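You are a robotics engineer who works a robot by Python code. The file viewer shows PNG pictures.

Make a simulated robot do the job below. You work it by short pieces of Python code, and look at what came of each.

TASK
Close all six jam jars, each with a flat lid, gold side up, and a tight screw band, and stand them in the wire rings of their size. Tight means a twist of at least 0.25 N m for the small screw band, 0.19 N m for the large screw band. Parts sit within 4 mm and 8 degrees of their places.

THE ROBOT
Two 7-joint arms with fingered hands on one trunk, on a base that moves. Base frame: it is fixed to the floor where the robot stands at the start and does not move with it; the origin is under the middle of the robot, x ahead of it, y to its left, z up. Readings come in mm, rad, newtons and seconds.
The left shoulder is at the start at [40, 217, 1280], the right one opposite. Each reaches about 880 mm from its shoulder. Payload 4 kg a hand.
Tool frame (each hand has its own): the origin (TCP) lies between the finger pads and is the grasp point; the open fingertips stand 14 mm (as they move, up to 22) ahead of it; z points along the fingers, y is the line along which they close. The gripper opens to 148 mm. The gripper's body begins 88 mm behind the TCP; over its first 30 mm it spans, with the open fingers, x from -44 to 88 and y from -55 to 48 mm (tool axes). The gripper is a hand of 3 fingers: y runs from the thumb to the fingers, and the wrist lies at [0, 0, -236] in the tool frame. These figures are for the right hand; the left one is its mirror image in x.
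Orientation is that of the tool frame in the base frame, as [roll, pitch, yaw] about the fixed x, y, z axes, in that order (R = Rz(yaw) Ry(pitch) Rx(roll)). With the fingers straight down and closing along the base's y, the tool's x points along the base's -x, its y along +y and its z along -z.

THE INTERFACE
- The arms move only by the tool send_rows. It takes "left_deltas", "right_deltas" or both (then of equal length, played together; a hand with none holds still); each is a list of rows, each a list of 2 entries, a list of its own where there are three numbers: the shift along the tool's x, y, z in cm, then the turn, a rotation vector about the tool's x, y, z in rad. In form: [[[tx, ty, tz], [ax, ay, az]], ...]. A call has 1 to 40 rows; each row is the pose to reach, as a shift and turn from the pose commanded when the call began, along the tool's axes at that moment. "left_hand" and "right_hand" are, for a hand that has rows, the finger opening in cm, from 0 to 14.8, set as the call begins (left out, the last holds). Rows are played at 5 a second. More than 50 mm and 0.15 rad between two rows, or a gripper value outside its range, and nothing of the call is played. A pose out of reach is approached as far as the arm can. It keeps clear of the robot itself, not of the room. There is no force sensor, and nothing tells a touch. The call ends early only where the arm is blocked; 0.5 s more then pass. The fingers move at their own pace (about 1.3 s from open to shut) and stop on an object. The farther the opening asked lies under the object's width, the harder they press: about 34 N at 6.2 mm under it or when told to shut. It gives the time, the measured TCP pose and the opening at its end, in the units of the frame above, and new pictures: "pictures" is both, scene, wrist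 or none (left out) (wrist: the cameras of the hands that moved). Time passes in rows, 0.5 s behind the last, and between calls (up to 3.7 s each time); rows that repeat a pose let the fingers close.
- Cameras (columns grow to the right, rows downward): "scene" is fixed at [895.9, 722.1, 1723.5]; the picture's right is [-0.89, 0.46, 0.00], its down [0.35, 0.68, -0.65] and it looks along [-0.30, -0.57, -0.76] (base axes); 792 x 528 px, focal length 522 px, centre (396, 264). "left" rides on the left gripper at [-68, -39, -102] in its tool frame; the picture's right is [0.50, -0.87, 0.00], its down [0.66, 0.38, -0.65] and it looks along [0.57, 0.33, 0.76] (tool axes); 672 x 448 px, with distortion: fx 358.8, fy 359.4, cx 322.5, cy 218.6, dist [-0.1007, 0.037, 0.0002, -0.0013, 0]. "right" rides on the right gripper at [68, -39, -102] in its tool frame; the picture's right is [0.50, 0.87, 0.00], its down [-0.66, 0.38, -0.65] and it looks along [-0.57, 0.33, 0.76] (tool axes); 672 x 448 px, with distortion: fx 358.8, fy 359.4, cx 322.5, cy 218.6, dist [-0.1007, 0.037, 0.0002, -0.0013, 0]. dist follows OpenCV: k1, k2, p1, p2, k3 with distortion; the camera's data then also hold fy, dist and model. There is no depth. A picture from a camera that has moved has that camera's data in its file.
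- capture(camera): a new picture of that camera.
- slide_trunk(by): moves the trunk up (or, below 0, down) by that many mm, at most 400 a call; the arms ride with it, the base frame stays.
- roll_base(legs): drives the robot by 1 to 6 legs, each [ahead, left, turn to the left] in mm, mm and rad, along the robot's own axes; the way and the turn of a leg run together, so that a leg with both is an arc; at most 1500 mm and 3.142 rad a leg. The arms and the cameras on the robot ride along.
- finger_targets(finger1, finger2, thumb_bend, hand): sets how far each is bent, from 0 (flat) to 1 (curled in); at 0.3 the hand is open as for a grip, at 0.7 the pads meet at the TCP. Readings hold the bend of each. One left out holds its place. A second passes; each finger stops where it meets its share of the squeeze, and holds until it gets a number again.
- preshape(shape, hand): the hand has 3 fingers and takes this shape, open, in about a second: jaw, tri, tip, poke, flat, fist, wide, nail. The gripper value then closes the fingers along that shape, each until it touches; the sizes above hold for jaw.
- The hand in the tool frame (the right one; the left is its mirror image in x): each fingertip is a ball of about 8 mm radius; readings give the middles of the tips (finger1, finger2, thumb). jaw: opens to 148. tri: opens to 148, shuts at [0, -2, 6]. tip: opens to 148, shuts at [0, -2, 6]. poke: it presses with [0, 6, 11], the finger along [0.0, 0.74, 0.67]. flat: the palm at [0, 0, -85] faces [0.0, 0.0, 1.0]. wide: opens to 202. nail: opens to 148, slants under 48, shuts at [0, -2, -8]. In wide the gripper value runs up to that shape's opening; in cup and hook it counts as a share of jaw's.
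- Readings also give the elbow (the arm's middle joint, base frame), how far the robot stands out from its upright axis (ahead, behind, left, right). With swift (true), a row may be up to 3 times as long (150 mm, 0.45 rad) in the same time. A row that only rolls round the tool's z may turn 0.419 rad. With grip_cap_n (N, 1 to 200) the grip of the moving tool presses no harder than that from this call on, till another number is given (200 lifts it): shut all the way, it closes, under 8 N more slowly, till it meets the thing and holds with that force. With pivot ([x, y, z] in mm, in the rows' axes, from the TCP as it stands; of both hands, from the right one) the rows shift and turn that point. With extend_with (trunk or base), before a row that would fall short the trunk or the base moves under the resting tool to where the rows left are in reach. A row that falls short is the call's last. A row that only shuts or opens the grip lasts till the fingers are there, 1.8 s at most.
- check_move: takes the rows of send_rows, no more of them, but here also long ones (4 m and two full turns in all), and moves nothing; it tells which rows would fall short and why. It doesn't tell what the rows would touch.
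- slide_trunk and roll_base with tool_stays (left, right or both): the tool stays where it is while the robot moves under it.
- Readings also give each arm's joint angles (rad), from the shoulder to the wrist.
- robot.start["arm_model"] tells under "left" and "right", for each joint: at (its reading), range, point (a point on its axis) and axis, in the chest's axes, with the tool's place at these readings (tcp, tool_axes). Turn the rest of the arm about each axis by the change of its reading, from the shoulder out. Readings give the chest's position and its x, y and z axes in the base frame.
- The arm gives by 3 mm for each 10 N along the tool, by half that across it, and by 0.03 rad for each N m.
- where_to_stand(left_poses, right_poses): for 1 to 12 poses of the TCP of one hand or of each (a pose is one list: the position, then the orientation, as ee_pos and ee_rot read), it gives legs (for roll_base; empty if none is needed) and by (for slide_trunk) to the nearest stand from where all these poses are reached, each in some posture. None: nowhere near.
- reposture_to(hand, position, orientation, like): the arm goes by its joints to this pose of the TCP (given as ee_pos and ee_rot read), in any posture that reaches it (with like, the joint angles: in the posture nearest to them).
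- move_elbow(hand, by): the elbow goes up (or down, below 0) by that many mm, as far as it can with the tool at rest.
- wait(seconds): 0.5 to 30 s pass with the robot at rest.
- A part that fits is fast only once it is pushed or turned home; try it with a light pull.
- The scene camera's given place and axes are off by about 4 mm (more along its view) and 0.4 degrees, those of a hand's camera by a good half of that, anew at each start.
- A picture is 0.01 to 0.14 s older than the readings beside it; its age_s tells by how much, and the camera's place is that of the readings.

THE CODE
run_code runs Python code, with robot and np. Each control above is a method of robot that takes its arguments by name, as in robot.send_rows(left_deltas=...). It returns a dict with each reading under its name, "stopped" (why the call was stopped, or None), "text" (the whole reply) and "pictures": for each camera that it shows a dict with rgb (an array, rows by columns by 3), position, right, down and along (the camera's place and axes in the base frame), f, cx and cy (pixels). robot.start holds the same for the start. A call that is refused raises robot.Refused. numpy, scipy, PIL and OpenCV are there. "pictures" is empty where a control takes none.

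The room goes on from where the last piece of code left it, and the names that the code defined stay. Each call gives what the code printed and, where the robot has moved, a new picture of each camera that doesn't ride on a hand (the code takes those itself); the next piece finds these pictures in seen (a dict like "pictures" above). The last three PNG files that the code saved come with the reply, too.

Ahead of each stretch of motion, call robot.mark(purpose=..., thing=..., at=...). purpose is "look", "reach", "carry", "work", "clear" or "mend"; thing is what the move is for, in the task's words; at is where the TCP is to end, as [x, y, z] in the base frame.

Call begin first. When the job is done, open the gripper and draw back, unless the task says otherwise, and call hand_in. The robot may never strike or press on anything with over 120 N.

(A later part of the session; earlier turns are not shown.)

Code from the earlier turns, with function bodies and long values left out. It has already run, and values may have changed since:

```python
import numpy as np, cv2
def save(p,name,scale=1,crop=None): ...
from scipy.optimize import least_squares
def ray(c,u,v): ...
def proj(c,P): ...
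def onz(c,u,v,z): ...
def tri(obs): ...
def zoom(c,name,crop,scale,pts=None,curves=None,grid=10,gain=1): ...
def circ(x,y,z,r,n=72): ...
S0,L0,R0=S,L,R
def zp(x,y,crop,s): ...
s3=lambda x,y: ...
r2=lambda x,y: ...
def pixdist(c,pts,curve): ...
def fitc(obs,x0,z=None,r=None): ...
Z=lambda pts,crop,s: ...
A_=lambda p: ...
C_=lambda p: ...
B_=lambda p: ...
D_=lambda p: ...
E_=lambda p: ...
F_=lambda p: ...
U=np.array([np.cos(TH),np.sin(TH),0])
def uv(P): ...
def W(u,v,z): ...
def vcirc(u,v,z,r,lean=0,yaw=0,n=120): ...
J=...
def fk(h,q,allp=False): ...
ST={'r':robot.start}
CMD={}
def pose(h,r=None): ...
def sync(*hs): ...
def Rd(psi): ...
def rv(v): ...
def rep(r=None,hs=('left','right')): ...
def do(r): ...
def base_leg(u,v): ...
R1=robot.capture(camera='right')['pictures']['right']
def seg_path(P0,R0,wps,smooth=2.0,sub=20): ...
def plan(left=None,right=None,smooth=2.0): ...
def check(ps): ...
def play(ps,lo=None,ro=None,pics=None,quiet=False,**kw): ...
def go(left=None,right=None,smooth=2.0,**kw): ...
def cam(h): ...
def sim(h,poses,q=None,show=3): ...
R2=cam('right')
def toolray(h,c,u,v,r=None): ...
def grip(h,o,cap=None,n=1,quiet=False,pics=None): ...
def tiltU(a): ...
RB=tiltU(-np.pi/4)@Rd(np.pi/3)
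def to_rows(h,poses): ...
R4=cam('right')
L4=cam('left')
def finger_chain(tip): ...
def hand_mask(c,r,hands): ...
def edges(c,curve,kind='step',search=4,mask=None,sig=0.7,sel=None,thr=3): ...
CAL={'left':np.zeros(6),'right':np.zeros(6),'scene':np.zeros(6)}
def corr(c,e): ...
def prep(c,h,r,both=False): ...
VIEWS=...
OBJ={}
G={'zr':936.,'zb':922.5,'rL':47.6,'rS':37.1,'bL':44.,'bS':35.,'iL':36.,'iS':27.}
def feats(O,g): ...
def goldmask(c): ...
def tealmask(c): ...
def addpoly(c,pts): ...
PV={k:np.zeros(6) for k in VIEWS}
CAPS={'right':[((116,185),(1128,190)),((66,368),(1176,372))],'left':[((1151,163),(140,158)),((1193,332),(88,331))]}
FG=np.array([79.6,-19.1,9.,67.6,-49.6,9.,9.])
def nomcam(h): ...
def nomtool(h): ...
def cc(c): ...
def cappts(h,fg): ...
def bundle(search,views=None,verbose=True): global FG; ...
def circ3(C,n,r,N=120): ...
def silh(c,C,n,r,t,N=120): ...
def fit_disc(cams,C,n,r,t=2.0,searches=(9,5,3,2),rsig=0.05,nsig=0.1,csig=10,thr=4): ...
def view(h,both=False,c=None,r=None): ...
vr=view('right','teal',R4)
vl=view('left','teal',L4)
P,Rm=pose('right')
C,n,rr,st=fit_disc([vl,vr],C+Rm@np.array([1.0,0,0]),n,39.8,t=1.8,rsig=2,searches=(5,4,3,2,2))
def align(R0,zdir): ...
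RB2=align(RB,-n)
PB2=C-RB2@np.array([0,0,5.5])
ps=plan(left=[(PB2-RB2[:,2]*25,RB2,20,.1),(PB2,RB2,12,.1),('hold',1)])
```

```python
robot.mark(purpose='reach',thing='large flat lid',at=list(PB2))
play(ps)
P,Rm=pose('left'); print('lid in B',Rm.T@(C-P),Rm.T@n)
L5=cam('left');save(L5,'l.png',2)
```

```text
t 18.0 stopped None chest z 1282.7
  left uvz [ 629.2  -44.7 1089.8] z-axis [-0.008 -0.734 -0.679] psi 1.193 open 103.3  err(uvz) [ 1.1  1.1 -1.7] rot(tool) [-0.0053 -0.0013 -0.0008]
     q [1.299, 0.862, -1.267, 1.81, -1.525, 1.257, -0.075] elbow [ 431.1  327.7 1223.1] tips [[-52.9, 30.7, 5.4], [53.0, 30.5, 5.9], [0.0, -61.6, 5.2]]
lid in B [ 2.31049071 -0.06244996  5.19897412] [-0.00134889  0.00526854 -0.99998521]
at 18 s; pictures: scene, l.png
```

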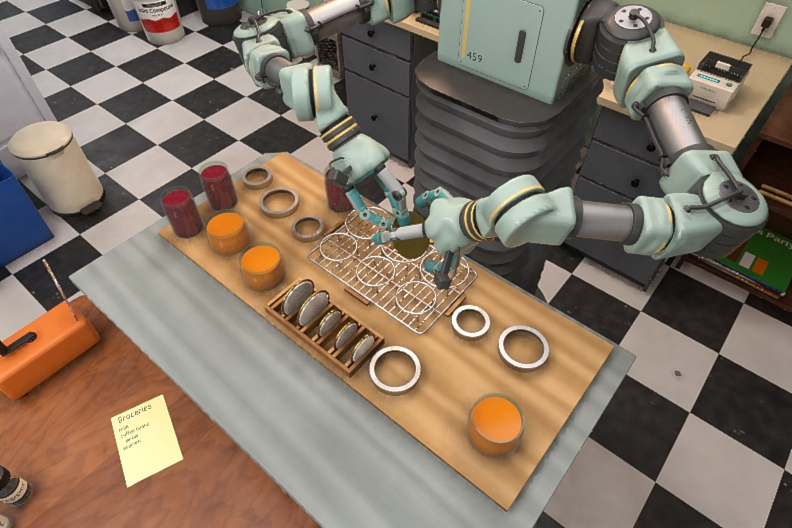

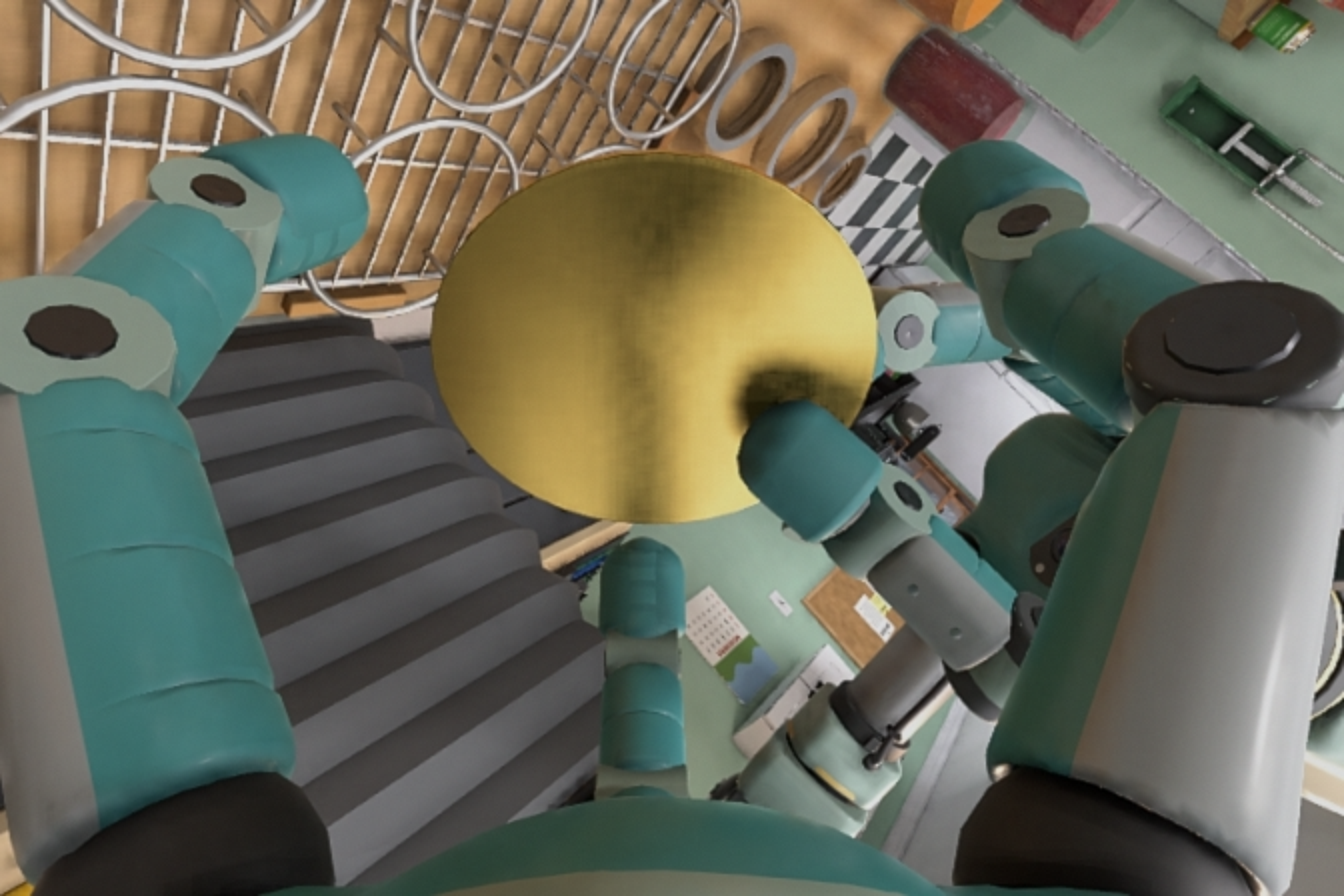

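```python
def tipc(h,r=None):
    T=np.array((r or ST['r'])[h+'_fingertips']); A=np.c_[2*T[:,:2],np.ones(3)]; s=np.linalg.solve(A,(T[:,:2]**2).sum(1))
    return np.round(s[:2],1),round(float(np.sqrt(s[2]+s[0]**2+s[1]**2)),1),round(float(T[:,2].mean()),1)
def nudge(h,d): CMD_=CMD[h]; return (CMD_[0]+CMD_[1]@np.array(d,float),CMD_[1])
tgt=nudge('left',[2.0,0,0])
play({'left':[tgt]*6},lo=70,grip_cap_n=8); print(tipc('left'))
L5=cam('left');save(L5,'l.png',2); rep(hs=['right'])
```

```text
t 19.8 stopped None chest z 1282.7
  left uvz [ 627.4  -49.1 1091. ] z-axis [-0.008 -0.734 -0.679] psi 1.193 open 67.1  err(uvz) [ 0.4 -2.1 -1.8] rot(tool) [-0.0053 -0.0013 -0.0008]
     q [1.3, 0.86, -1.267, 1.815, -1.531, 1.253, -0.065] elbow [ 429.4  323.5 1222.4] tips [[-32.8, 18.8, 3.9], [34.2, 18.3, 5.0], [1.1, -44.0, 6.2]]
(array([ 0.5, -3.8]), 40.2, 5.0)
t 19.8 stopped None chest z 1282.7
  right uvz [ 630.   -73.4 1111.1] z-axis [-0.003  0.709 -0.706] psi 3.138 open 4.4  err(uvz) [-1.8  2.3  0.8] rot(tool) [ 0.001  -0.0042  0.    ]
     q [1.396, 0.44, -1.323, 1.756, -1.787, 1.187, -0.656] elbow [ 519.5 -494.9 1230.4] tips [[4.7, 4.5, 5.0], [-5.7, 3.0, 4.9], [0.1, -10.2, 4.9]]
at 20 s; pictures: scene, l.png
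```

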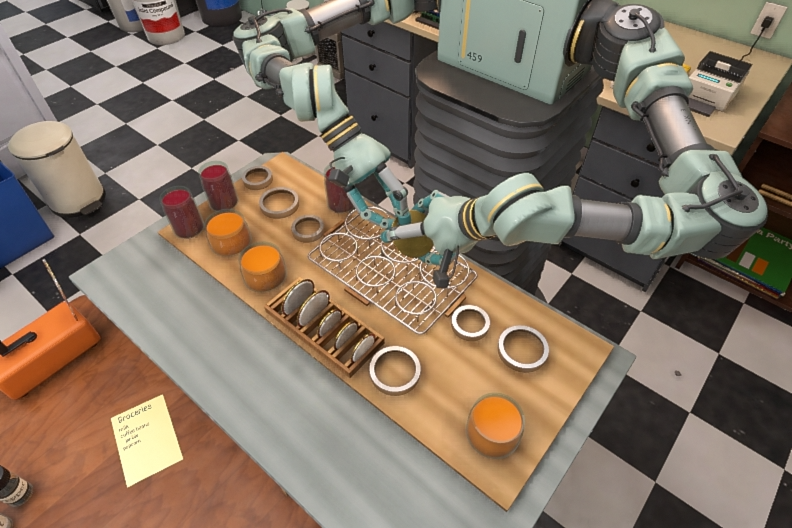

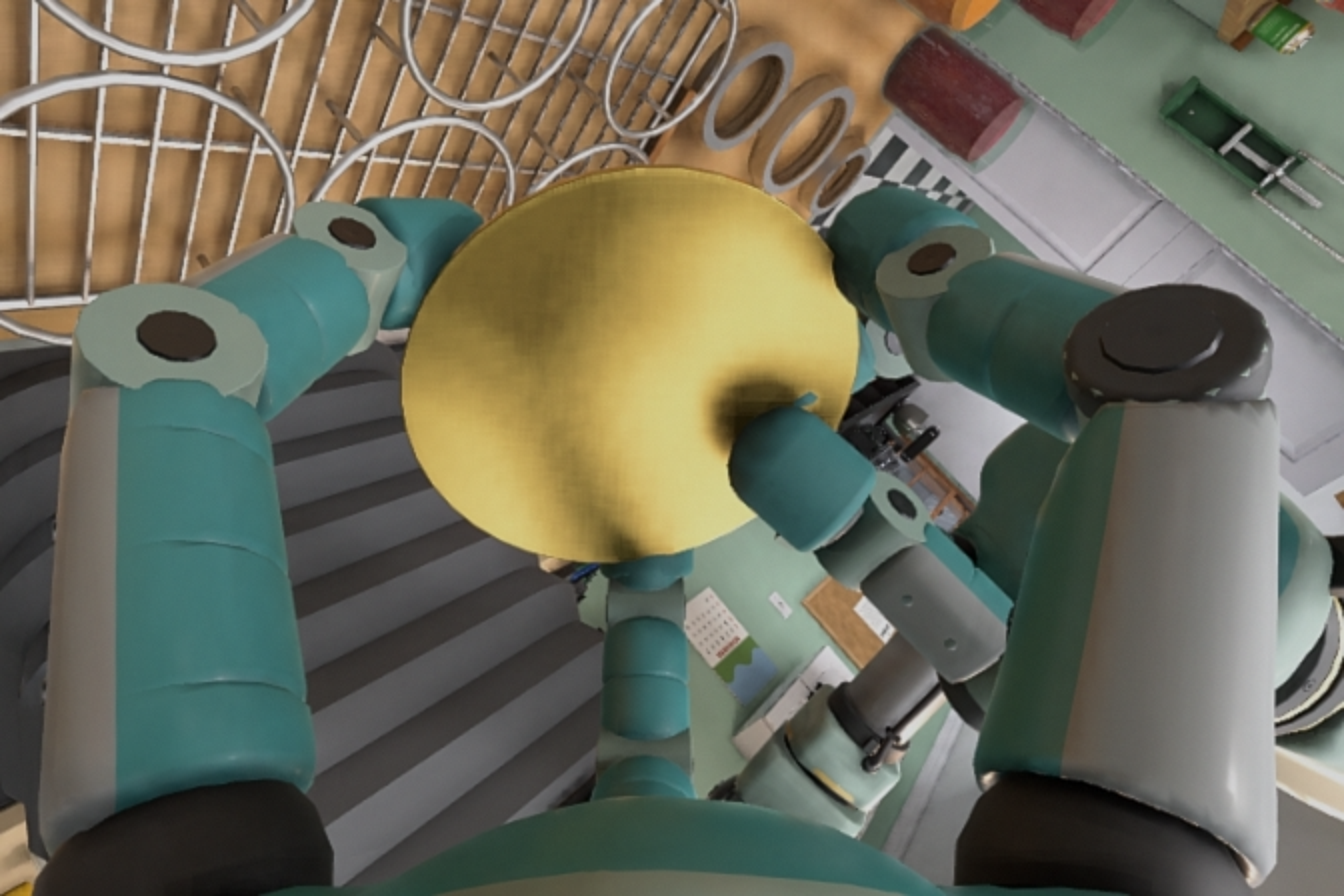

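```python
vl=view('left','teal',L5); R5=cam('right'); vr=view('right','teal',R5)
pts=[r2(*p) for p in [(402,370),(420,300),(470,232),(560,183),(660,166),(760,188),(820,235),(858,320),(850,400),(730,530),(620,562),(520,545),(440,480)]]
P,Rm=pose('left')
def f(x): return pixdist(vl,pts,silh(vl,P+Rm@x[:3],Rm@np.array([x[3],x[4],-1]),40.1,1.8))
s=least_squares(f,[0,0,0,0,0.]);print(np.round(s.x,2),np.round(s.fun,1))
save(R5,'r.png',2); zoom(vl,'a.png',(150,60,500,320),4,curves=[silh(vl,P+Rm@s.x[:3],Rm@np.array([s.x[3],s.x[4],-1]),40.1,1.8)],pts=[P+Rm@np.array(t) for t in ST['r']['left_fingertips']])
print(ST['r']['left_bend'],ST['r']['text'])
```

```text
[-1.52  0.91 -2.04  0.04 -0.17] [ 0.5  0.8  1.  -1.4 -0.9  0.7  0.9 -0.2 -0.5 -0.7  1.3  0.7 -2.1]
[0.54, 0.54, 0.51] time: 19.8
left_ee_pos: [596.6, 200.3, 1091.0]
left_ee_rot: [-2.652, -0.693, -1.875]
left_opening: 67.1
left_shape: jaw
left_bend: [0.54, 0.54, 0.51]
left_fingertips: [[-32.8, 18.8, 3.9], [34.2, 18.3, 5.0], [1.1, -44.0, 6.2]]
left_joint angles: [1.3, 0.86, -1.267, 1.815, -1.531, 1.253, -0.065]
left_elbow: [268.6, 465.7, 1222.4]
right_ee_pos: [608.5, 178.9, 1111.1]
right_ee_rot: [-2.354, 0.004, 0.402]
right_opening: 4.4
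right_shape: jaw
right_bend: [0.71, 0.71, 0.68]
right_fingertips: [[4.7, 4.5, 5.0], [-5.7, 3.0, 4.9], [0.1, -10.2, 4.9]]
right_joint angles: [1.396, 0.44, -1.323, 1.756, -1.787, 1.187, -0.656]
right_elbow: [671.7, -252.2, 1230.4]
left joints allow a turn about the tool's z of: [2.793, -3.142]
trunk travel left (down, up): [-450.0, 56.0]
robot x, y, heading: [186.1, -86.6, 0.405]
stands out: [586.0, 276.0, 550.0, 412.0]
chest position: [192.9, -81.1, 1282.7]
chest axes: [[0.919, 0.3942, -0.0048], [-0.3942, 0.919, -0.0008], [0.0041, 0.0027, 1.0]]
at 20 s; pictures: r.png, a.png
```

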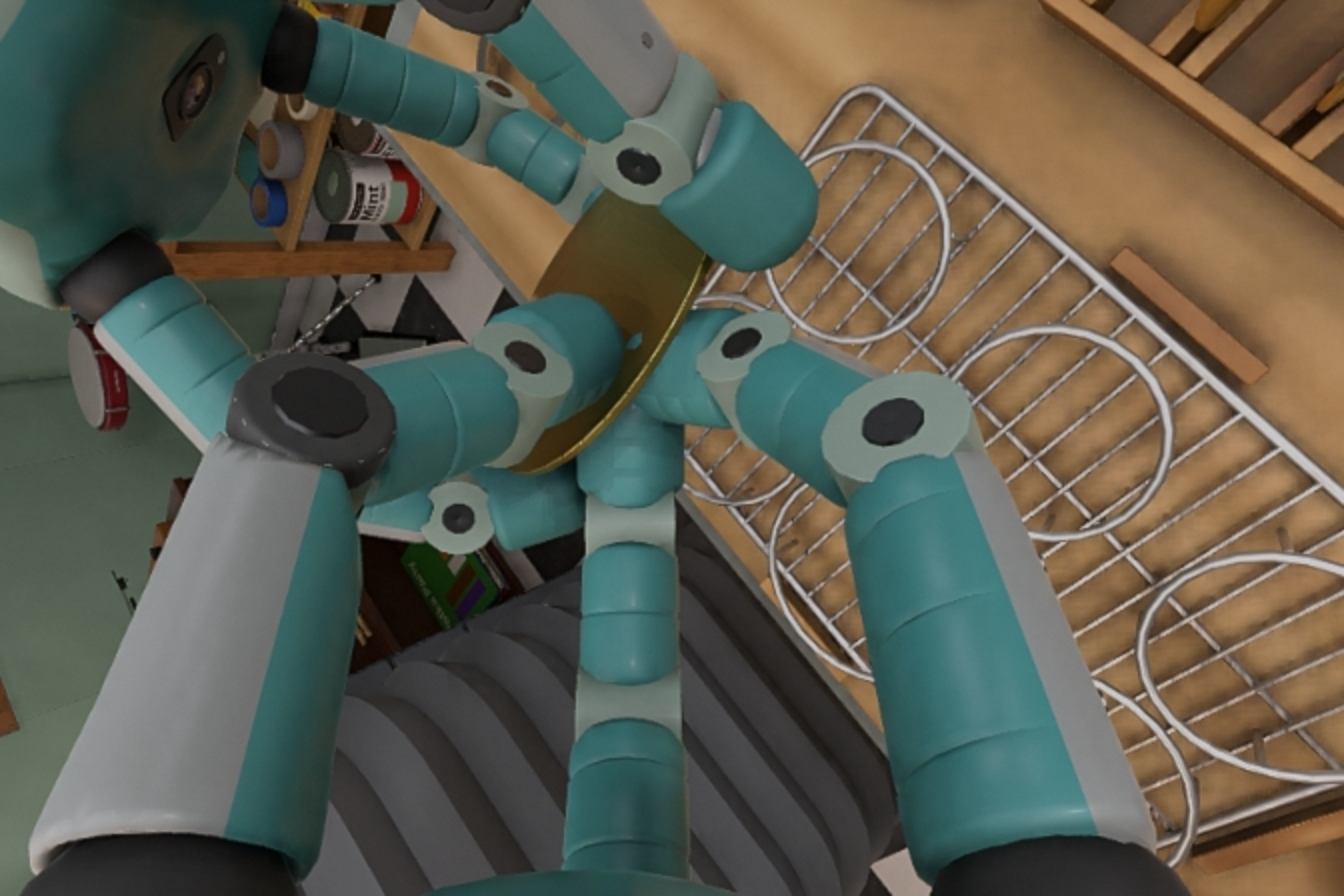

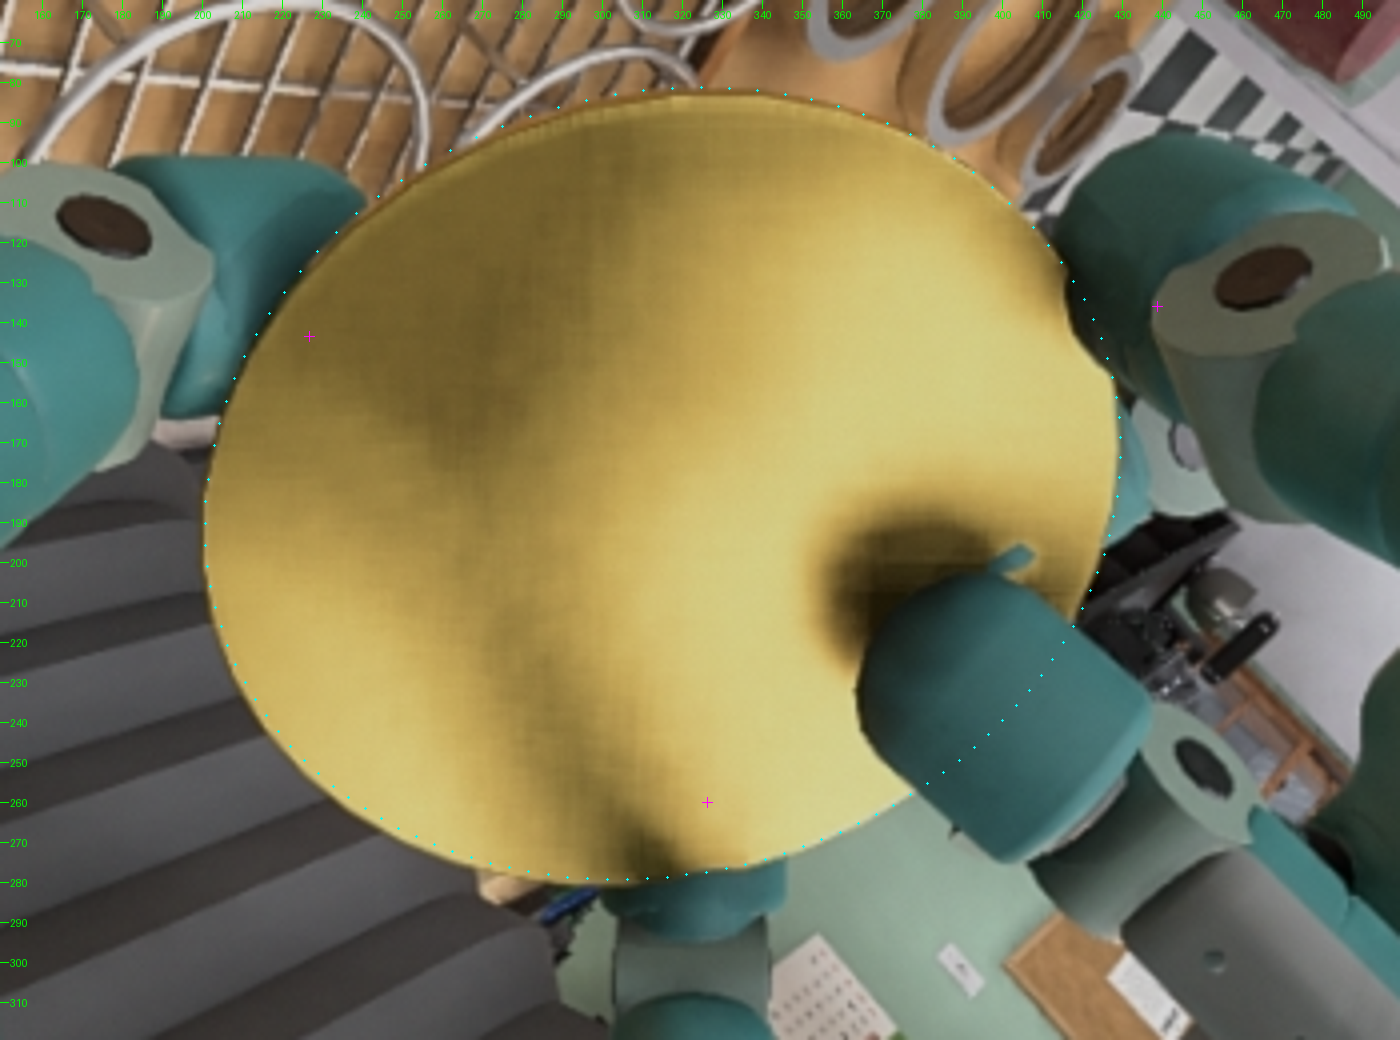

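```python
C1,n1,rr,st=fit_disc([vl],P+Rm@s.x[:3],Rm@np.array([s.x[3],s.x[4],-1]),40.1,t=1.8,searches=(5,4,3,2,2),nsig=.3)
print('L only',Rm.T@(C1-P),Rm.T@n1,st)
C2,n2,rr,st=fit_disc([vl,vr],C1,n1,40.1,t=1.8,searches=(8,5,4,3,2,2),nsig=.3)
print('both',Rm.T@(C2-P),Rm.T@n2,st)
PA_,RA_=pose('right');print('in A',RA_.T@(C2-PA_),RA_.T@n2)
zoom(vr,'a.png',(200,30,440,290),4,curves=[silh(vr,C2,n2,40.1,1.8)],pts=[P+Rm@np.array(t) for t in ST['r']['left_fingertips']])
zoom(vl,'b.png',(150,60,500,320),4,curves=[silh(vl,C2,n2,40.1,1.8)],pts=[P+Rm@np.array(t) for t in ST['r']['left_fingertips']])
cL=corr(nomtool('left'),CAL['left'])
def cap_th(p,w):
    o,d=ray(cL,*r2(*p)); X=o+d*(-w-o[0])/d[0]; return np.round([-X[1],X[2]],1)
def cap_f1(p,w):
    o,d=ray(cL,*r2(*p)); nrm=np.array([-.5,-.866,0]); X=o+d*(w-o@nrm)/(d@nrm); return np.round([X@[-.866,.5,0],X[2]],1)
print('open 106: thumb',cap_th((1024,220),10.9),cap_th((1232,335),9.2),'f1',cap_f1((218,189),10.9),cap_f1((71,332),9))
print('now: thumb',cap_th((932,258),10.9),cap_th((1163,335),9.2),'f1',cap_f1((351,232),10.9),cap_f1((176,335),9))
```

```text
L only [-1.28699078  0.75827551 -2.78545145] [ 0.0648987  -0.18993034 -0.97965026] [(70, 0.24)]
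both [-1.4670616   0.53526542 -3.48889809] [ 0.06043791 -0.17235674 -0.98317873] [(65, 0.18), (10, 0.8)]
in A [-2.20602617 -6.35010398 33.12449493] [ 0.12403153 -0.98740934 -0.0981783 ]
open 106: thumb [ 61.5 -18.7] [ 69.  -48.4] f1 [ 67.9 -17.3] [ 67.8 -47.5]
now: thumb [ 49.6 -17.9] [ 64.5 -45. ] f1 [ 51.9 -13.2] [ 60.5 -42.5]
at 20 s; pictures: a.png, b.png
```

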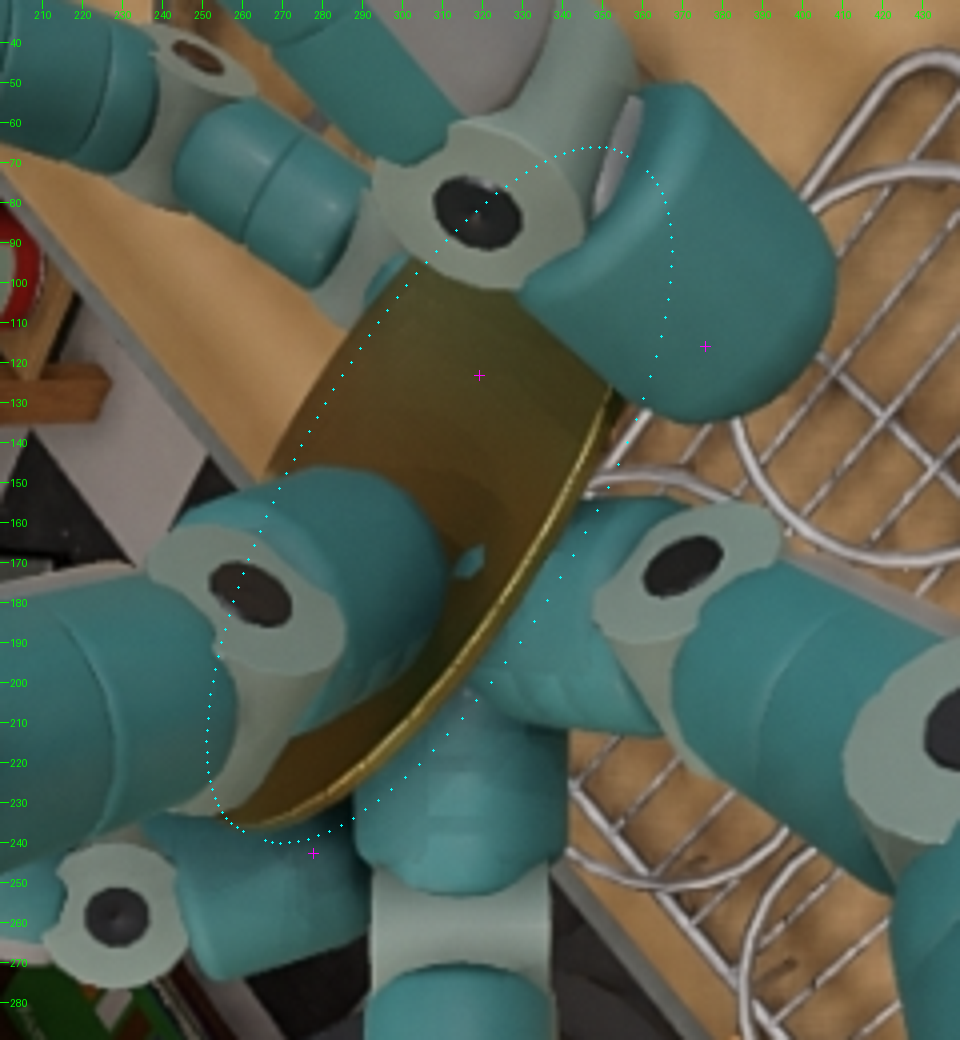

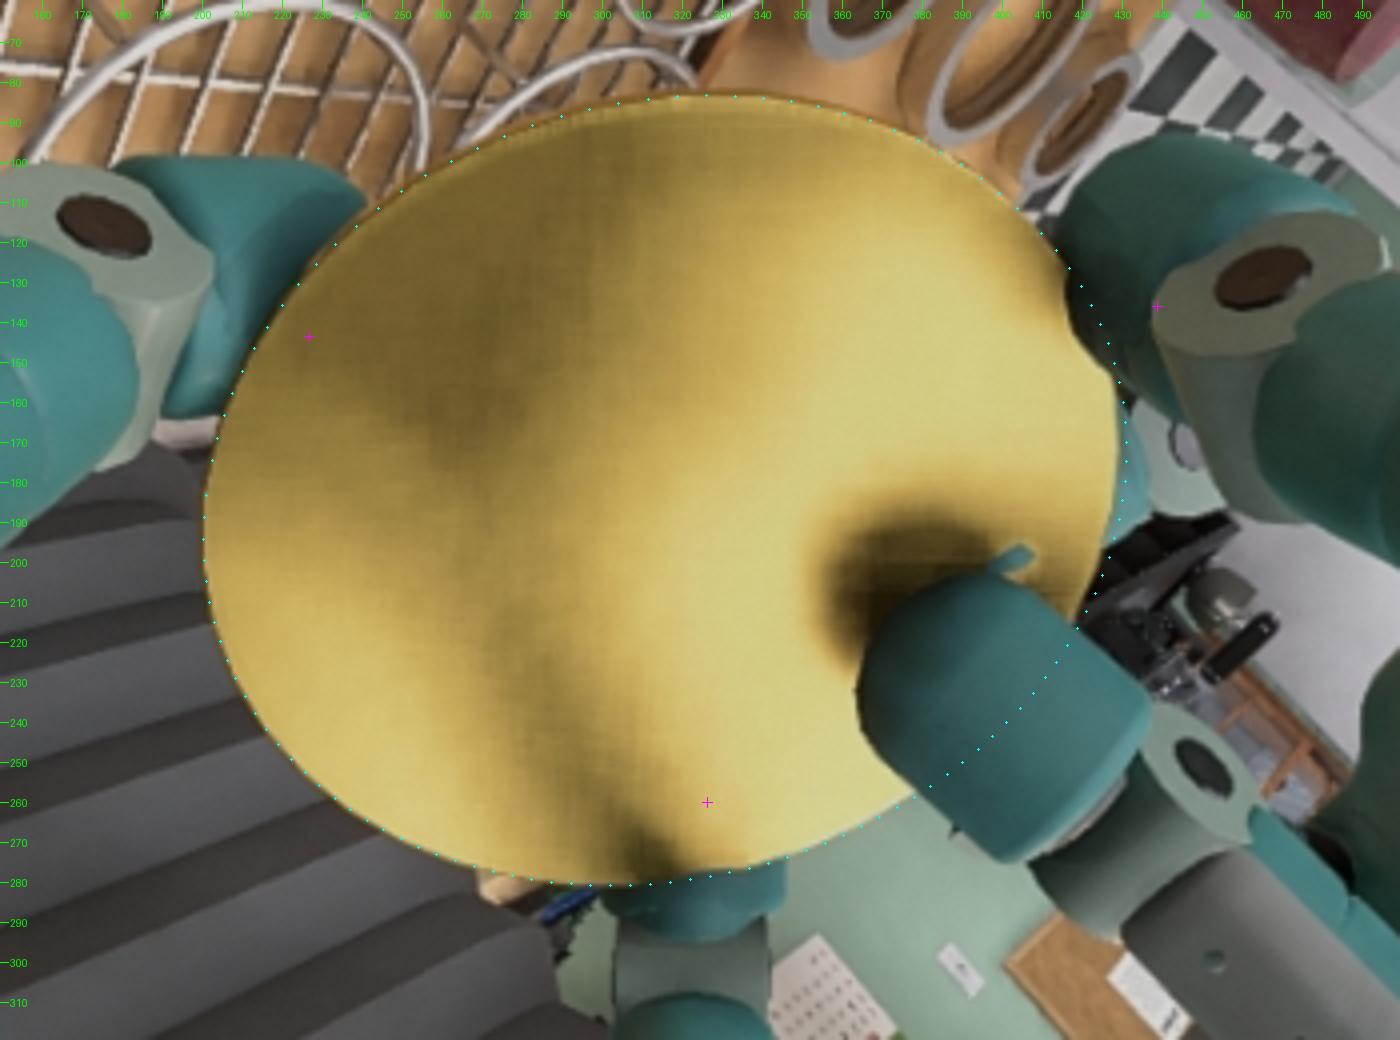

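```python
pr=Z([(405,260),(350,330),(300,405),(268,470),(222,810),(262,828),(320,808),(400,750),(470,680),(540,570),(590,470),(622,400)],(200,30),4)
i,pl,_=edges(vl,silh(vl,C2,n2,40.1,1.8),'step',3,vl['mask'],thr=4)
def f(x):
    Cc=P+Rm@x[:3];nn=Rm@np.array([x[3],x[4],-1])
    return np.r_[pixdist(vl,pl,silh(vl,Cc,nn,x[5],1.8))*.4,pixdist(vr,pr,silh(vr,Cc,nn,x[5],1.8))]
s=least_squares(f,[-1.4,.5,-5,.06,-.17,40.],loss='soft_l1',f_scale=.5);print(np.round(s.x,3),np.round(s.fun[-12:],1),np.median(np.abs(s.fun[:-12]))/.4)
print(vr['raw']['position'],vl['raw']['position'])
for h,v in(('left',vl),('right',vr)):
    Pq,Rq=pose(h);print(h,Rq.T@(v['raw']['position']-Pq),Rq.T@v['raw']['along'])
```

```text
[-2.746 -0.125 -5.267  0.073 -0.182 39.381] [-0.3  0.3  1.1  0.8  2.9  2.9  0.2 -0.1  1.  -0.3 -0.9 -0.3] 0.38619833035039103
[ 689.1  164.5 1211. ] [ 620.2  321.3 1129.8]
left [ -69.46626642  -38.7295245  -101.8717908 ] [0.5628861  0.32407487 0.76036121]
right [  68.14030674  -39.38851811 -102.41666485] [-0.56523805  0.32784021  0.75705244]
at 20 s; pictures: none, as the robot has not moved
```

```python
robot.mark(purpose='mend',thing='large flat lid',at=list(CMD['left'][0]))
play({'left':[nudge('left',[0,0,2.0])]*3},lo=76,grip_cap_n=2); print(tipc('left'),ST['r']['left_bend'])
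def lid_in(h,C,n):
    P,Rm=pose(h); return np.round(Rm.T@(C-P),1),np.round(Rm.T@n,3)
vl=view('left','teal'); vr=view('right','teal')
PA_,RA_=pose('right')
C,n,rr,st=fit_disc([vl,vr],PA_+RA_@np.array([-3,-3,34.]),-RA_[:,1],39.8,t=1.8,rsig=1,searches=(9,6,4,3,2,2))
print(rr,st,lid_in('left',C,n),lid_in('right',C,n))
P,Rm=pose('left')
zoom(vr,'a.png',(200,30,440,290),4,curves=[silh(vr,C,n,rr,1.8)],pts=[P+Rm@np.array(t) for t in ST['r']['left_fingertips']])
zoom(vl,'b.png',(150,60,500,320),4,curves=[silh(vl,C,n,rr,1.8)],pts=[P+Rm@np.array(t) for t in ST['r']['left_fingertips']])
```

```text
t 20.6 stopped None chest z 1282.7
  left uvz [ 627.3  -47.1 1089.6] z-axis [-0.008 -0.734 -0.679] psi 1.193 open 74.9  err(uvz) [ 0.3  1.4 -1.8] rot(tool) [-0.0053 -0.0013 -0.0008]
     q [1.299, 0.859, -1.267, 1.815, -1.531, 1.253, -0.065] elbow [ 431.3  324.3 1221.4] tips [[-35.7, 20.9, 5.9], [36.4, 20.3, 6.4], [-0.3, -47.4, 6.9]]
(array([ 0.1, -3.8]), 43.6, 6.4) [0.52, 0.51, 0.48]
41.18855204642094 [(78, 0.23), (12, 0.7)] (array([ 1.4, -1. ,  3. ]), array([ 0.031, -0.104, -0.994])) (array([-3.5, -2.4, 33.1]), array([ 0.08 , -0.996, -0.04 ]))
at 21 s; pictures: scene, a.png, b.png
```

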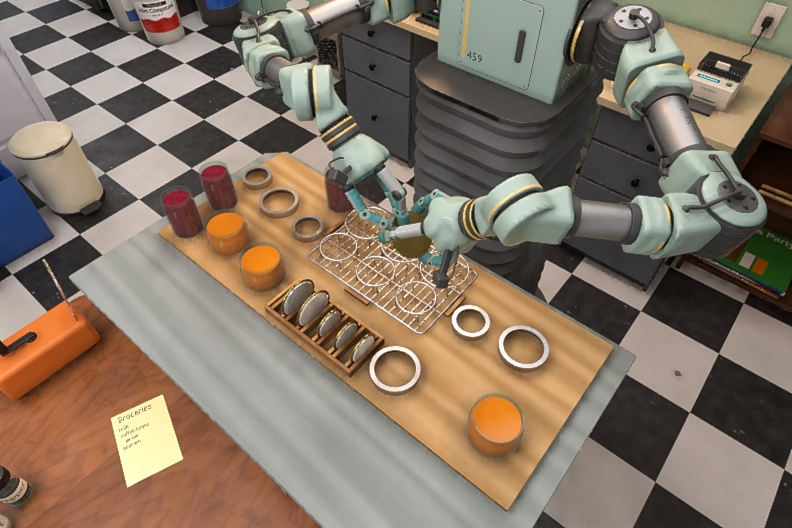

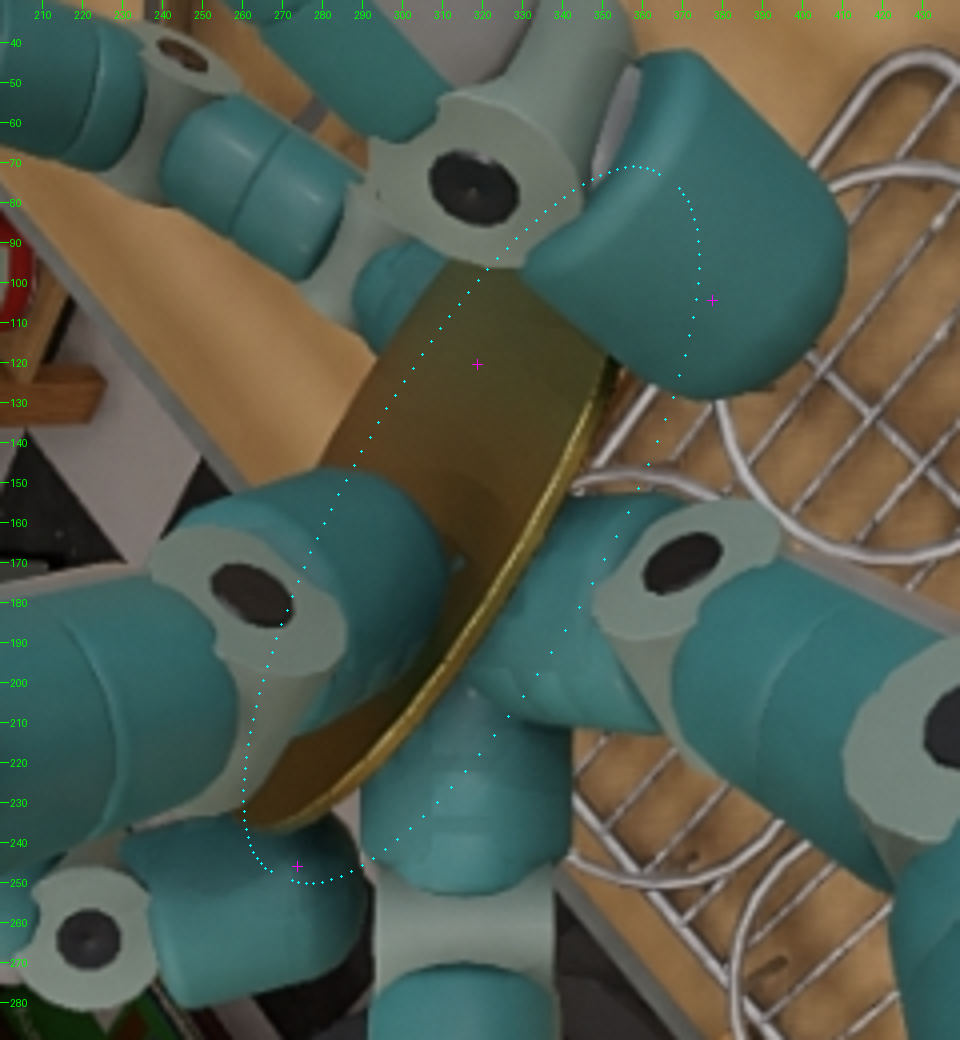

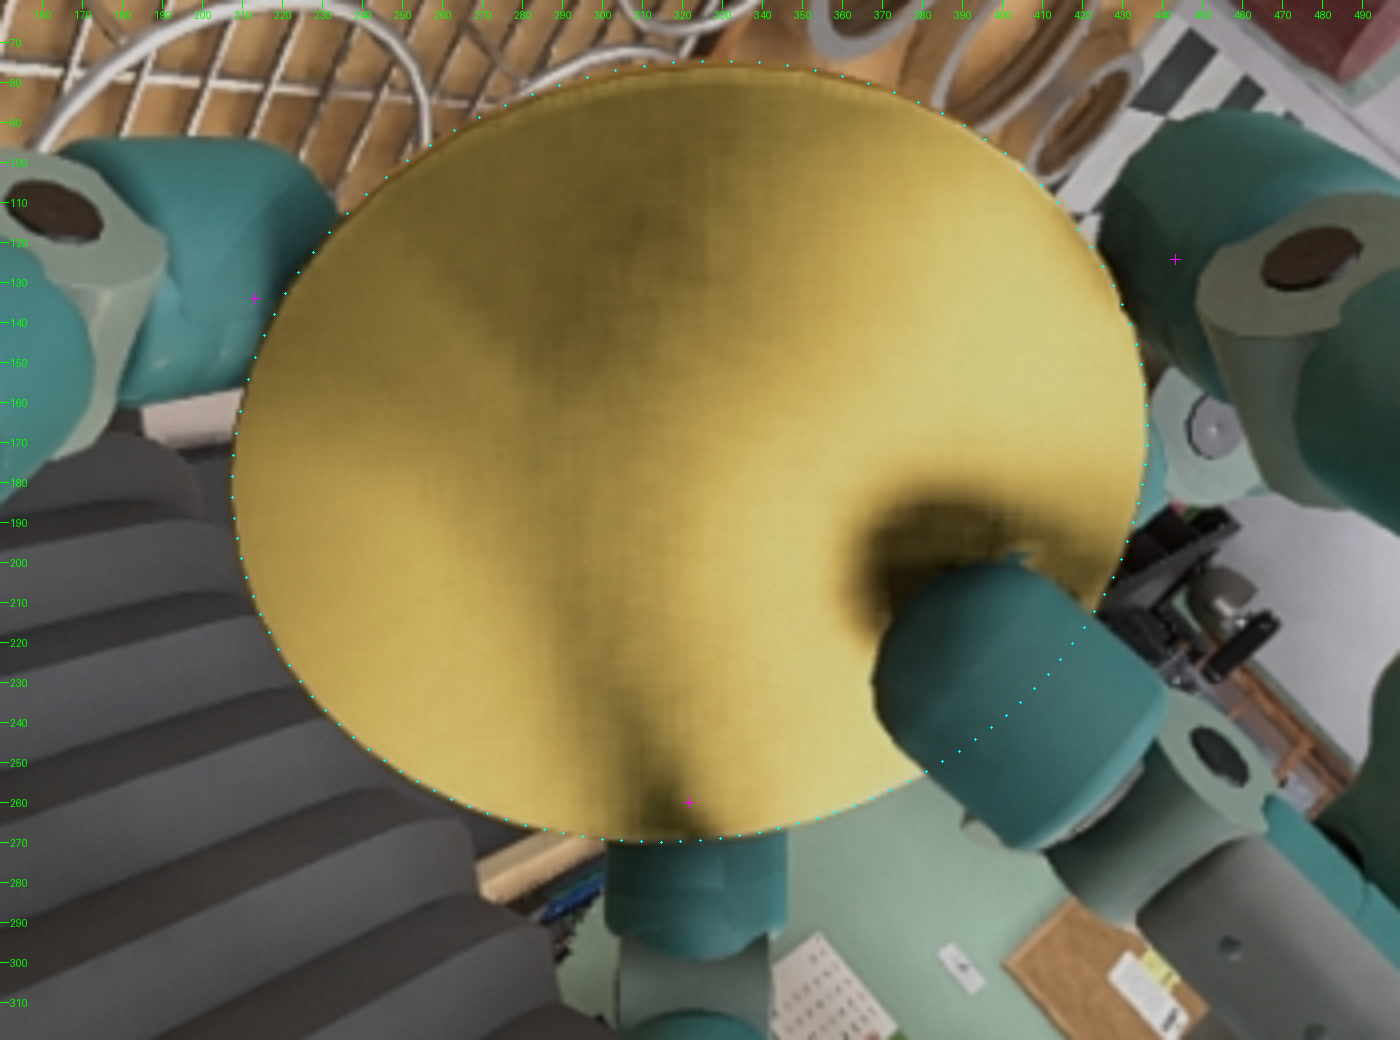

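```python
do(robot.wait(seconds=0.5)); rep(); print(tipc('left'),ST['r']['left_bend'])
vl=view('left','teal'); vr=view('right','teal'); P,Rm=pose('left')
zoom(vr,'a.png',(200,30,440,290),4,pts=[P+Rm@np.array(t) for t in ST['r']['left_fingertips']],gain=1.3)
zoom(vl,'b.png',(150,60,500,320),4,pts=[P+Rm@np.array(t) for t in ST['r']['left_fingertips']])
```

```text
t 21.1 stopped None chest z 1282.7
  left uvz [ 627.2  -47.  1089.6] z-axis [-0.008 -0.734 -0.679] psi 1.193 open 75.2  err(uvz) [ 0.2  1.6 -1.8] rot(tool) [-0.0053 -0.0013 -0.0008]
     q [1.299, 0.86, -1.267, 1.815, -1.531, 1.253, -0.065] elbow [ 431.3  324.3 1221.4] tips [[-36.1, 20.9, 5.3], [38.0, 20.7, 6.3], [-0.3, -47.4, 6.9]]
  right uvz [ 630.8  -75.5 1110.5] z-axis [ 0.     0.707 -0.707] psi 3.138 open 4.4  err(uvz) [-0.9  0.2  0.2] rot(tool) [-0.001  -0.0014  0.    ]
     q [1.396, 0.443, -1.325, 1.756, -1.789, 1.189, -0.658] elbow [ 518.7 -497.8 1227.8] tips [[4.7, 4.5, 5.0], [-4.6, 2.9, 4.7], [-0.4, -10.4, 4.8]]
(array([ 0.9, -3.2]), 44.2, 6.2) [0.52, 0.51, 0.48]
at 21 s; pictures: scene, a.png, b.png
```

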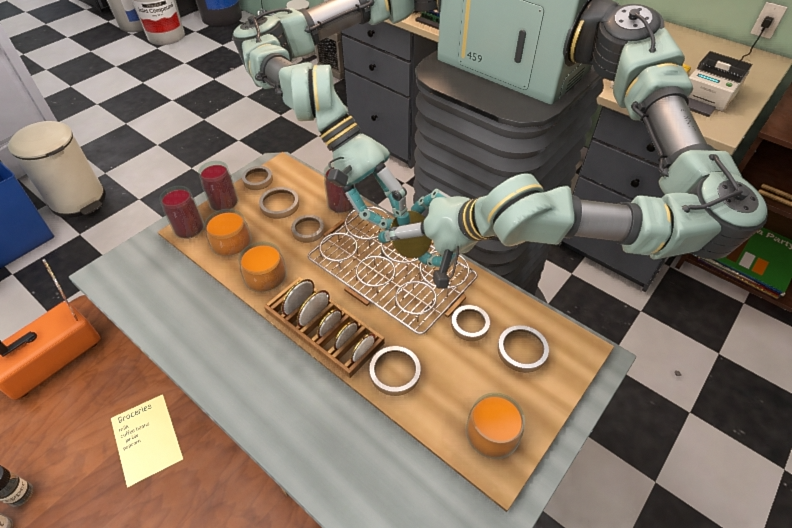

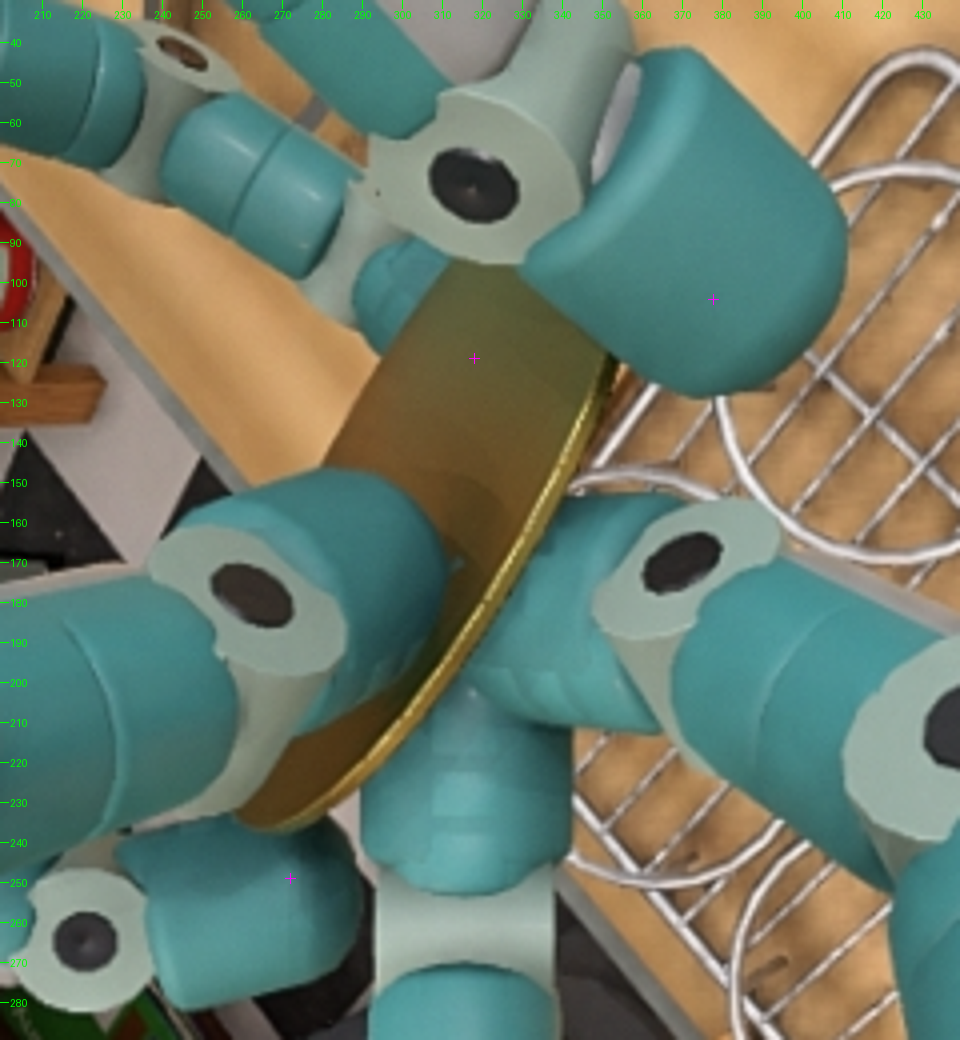

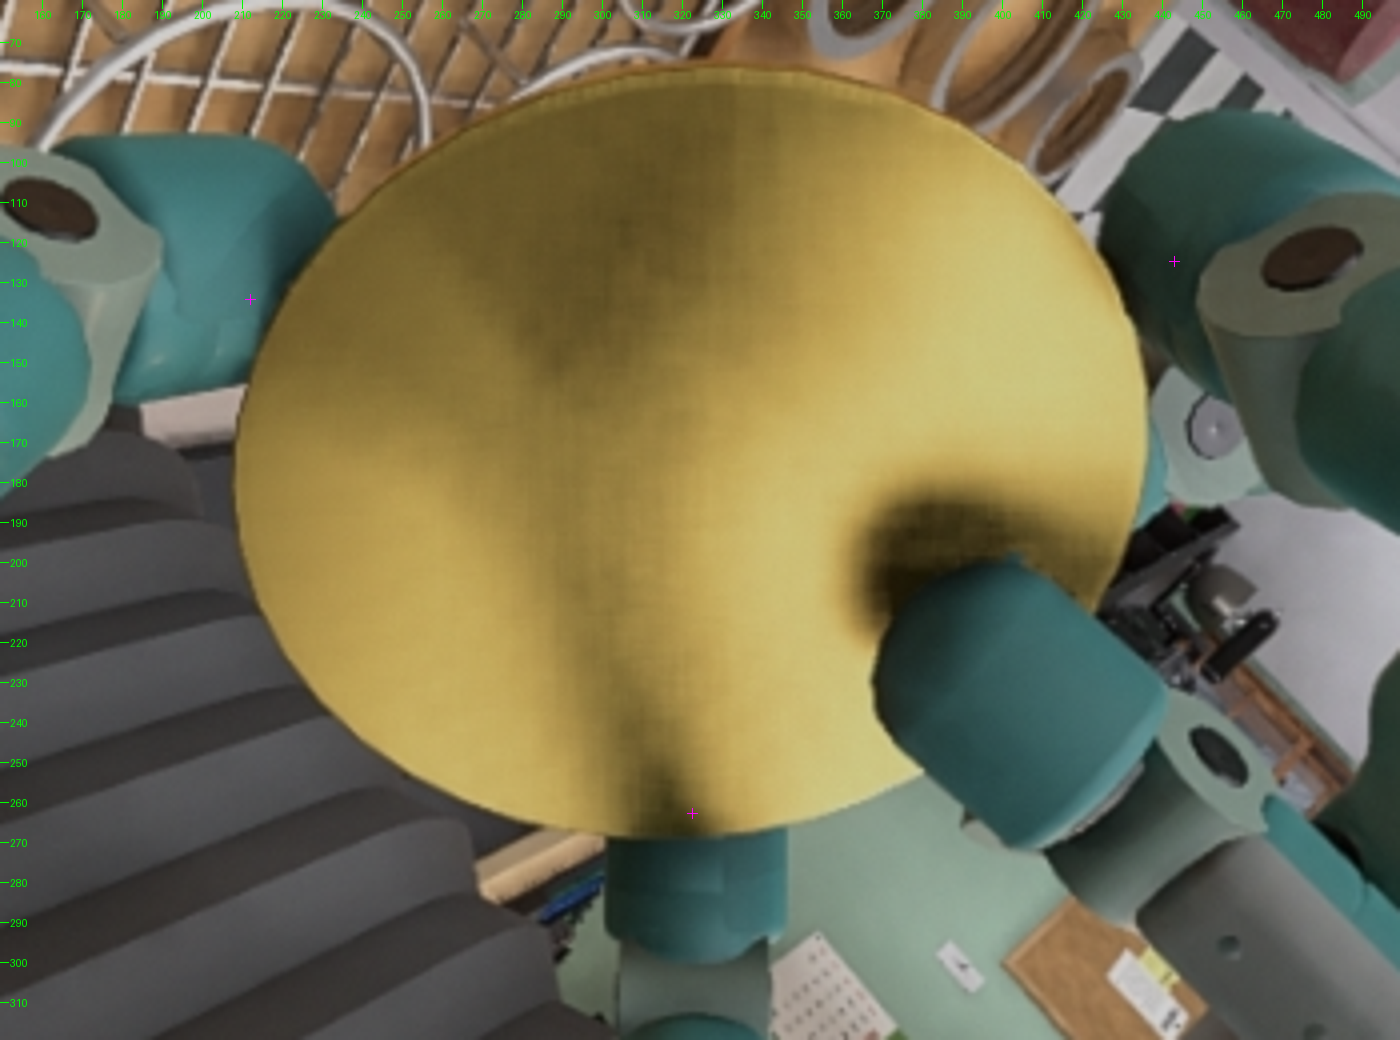

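```python
pr=Z([(445,265),(380,360),(328,460),(240,815),(272,832),(325,810),(400,735),(470,655),(540,550),(585,460),(616,370)],(200,30),4)
i,pl,_=edges(vl,silh(vl,C,n,rr,1.8),'step',3,vl['mask'],thr=4)
def f(x):
    Cc=P+Rm@x[:3];nn=Rm@np.array([x[3],x[4],-1])
    return np.r_[pixdist(vl,pl,silh(vl,Cc,nn,x[5],1.8))*.4,pixdist(vr,pr,silh(vr,Cc,nn,x[5],1.8))]
s=least_squares(f,[-1.4,.5,-2,.06,-.1,40.],loss='soft_l1',f_scale=.5);print(np.round(s.x,3),np.round(s.fun[-11:],1),np.median(np.abs(s.fun[:-11]))/.4)
x=s.x
for t in ST['r']['left_fingertips']:
    e=np.array(t[:2])-x[:2]; d=np.linalg.norm(e); e/=d; zed=x[2]+x[5]*(e@x[3:5]); print('tip r from lid centre',round(d,1),'rim above tip centre',round(t[2]-zed,1))
print(lid_in('right',P+Rm@x[:3],Rm@np.array([x[3],x[4],-1])))
```

```text
[-1.3390e+00 -2.6730e+00 -1.2090e+00  3.2000e-02 -8.9000e-02  3.9571e+01] [ 0.3  0.6 -0.2  2.7  2.8  0.  -1.6 -0.1  0.8  0.4 -1.2] 0.3672267830062455
tip r from lid centre 42.0 rim above tip centre 9.5
tip r from lid centre 45.8 rim above tip centre 8.2
tip r from lid centre 44.7 rim above tip centre 4.5
(array([-0.6, -6.6, 34.9]), array([ 0.067, -1.002, -0.033]))
at 21 s; pictures: none, as the robot has not moved
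```

```python
Sc=cc(S0);R0c=corr(R0,CAL['right']+PV['R0']);R1c=corr(R1,CAL['right']+PV['R1']);R2c=corr(R2,CAL['right']+PV['R2'])
r2s=lambda p:[r2(*q) for q in p]
print('S1',fitc([(Sc,A_([(1046,190),(1135,131),(1216,178),(1130,241)])),(R0c,C_([(616,430),(735,365),(895,470),(790,545),(680,515)])),(R1c,r2s([(364,60),(390,140),(470,184),(535,140),(556,75)]))],[607,-107,1008,31]))
print('L1',fitc([(Sc,A_([(329,510),(470,414),(563,470),(425,575)])),(R0c,C_([(389,790),(490,744),(643,820),(550,874)]))],[862,-108,970,40]))
print('L2',fitc([(Sc,A_([(535,715),(680,608),(785,680),(645,791)])),(R0c,C_([(794,848),(905,801),(1040,875),(935,923)])),(R1c,r2s([(291,490),(320,532),(375,547),(422,520)]))],[826,14,970,40]))
p,_=fitc([(Sc,D_([(247,750),(395,613),(571,785),(425,920)]))],[630,500,970,40],z=967.5);print('L3',p,uv(p[:2]))
J['L3']=p[:2]
PB3=np.r_[J['L3'],967.5+55]
PA_,RA_=CMD['right']
ps=plan(right=[('hold',2),(PA_-RA_[:,2]*90,None,22,.1)],left=[('hold',6),((CMD['left'][0]+PB3)/2+[0,0,15],tiltU(-np.pi/8)@Rd(1.55),28,.11),(PB3,Rd(2.1),28,.11),('hold',1)])
check(ps);q=sim('left',ps['left'],show=5)
```

```text
S1 (array([ 604.5, -104.6, 1003.3,   30.4]), 1.18)
L1 (array([ 858.4, -105.2,  967.2,   39.3]), 0.43)
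L2 (array([823.1,  16.3, 966.6,  38.5]), 0.74)
L3 [605.  495.1 967.5  40.5] [750.5 218.9]
22 rows; every row is in reach
left fingertips at the last pose, as now bent (base frame): [[563.0, 500.0, 1017.0], [623.0, 455.0, 1016.0], [634.0, 533.0, 1016.0]]
right fingertips at the last pose, as now bent (base frame): [[639.0, 122.0, 1168.0], [630.0, 118.0, 1168.0], [631.0, 129.0, 1178.0]]
0 [ 1.29  0.85 -1.27  1.79 -1.52  1.25 -0.08] [ 433.1  323.1 1219.9] 0.0
5 [ 1.29  0.85 -1.27  1.79 -1.52  1.25 -0.08] [ 433.1  323.1 1219.9] 0.0
10 [ 1.45  0.87 -1.4   1.64 -1.67  1.48  0.06] [ 436.   326.7 1257.7] 0.0
15 [ 1.58  0.81 -1.6   1.35 -1.88  1.69  0.2 ] [ 452.7  310.5 1285.8] 0.0
20 [ 1.6   0.7  -1.73  1.03 -2.02  1.76  0.31] [ 478.7  278.  1286.5] 0.0
21 [ 1.6   0.7  -1.73  1.03 -2.02  1.76  0.31] [ 478.7  278.  1286.5] 0.0
at 21 s; pictures: scene
```

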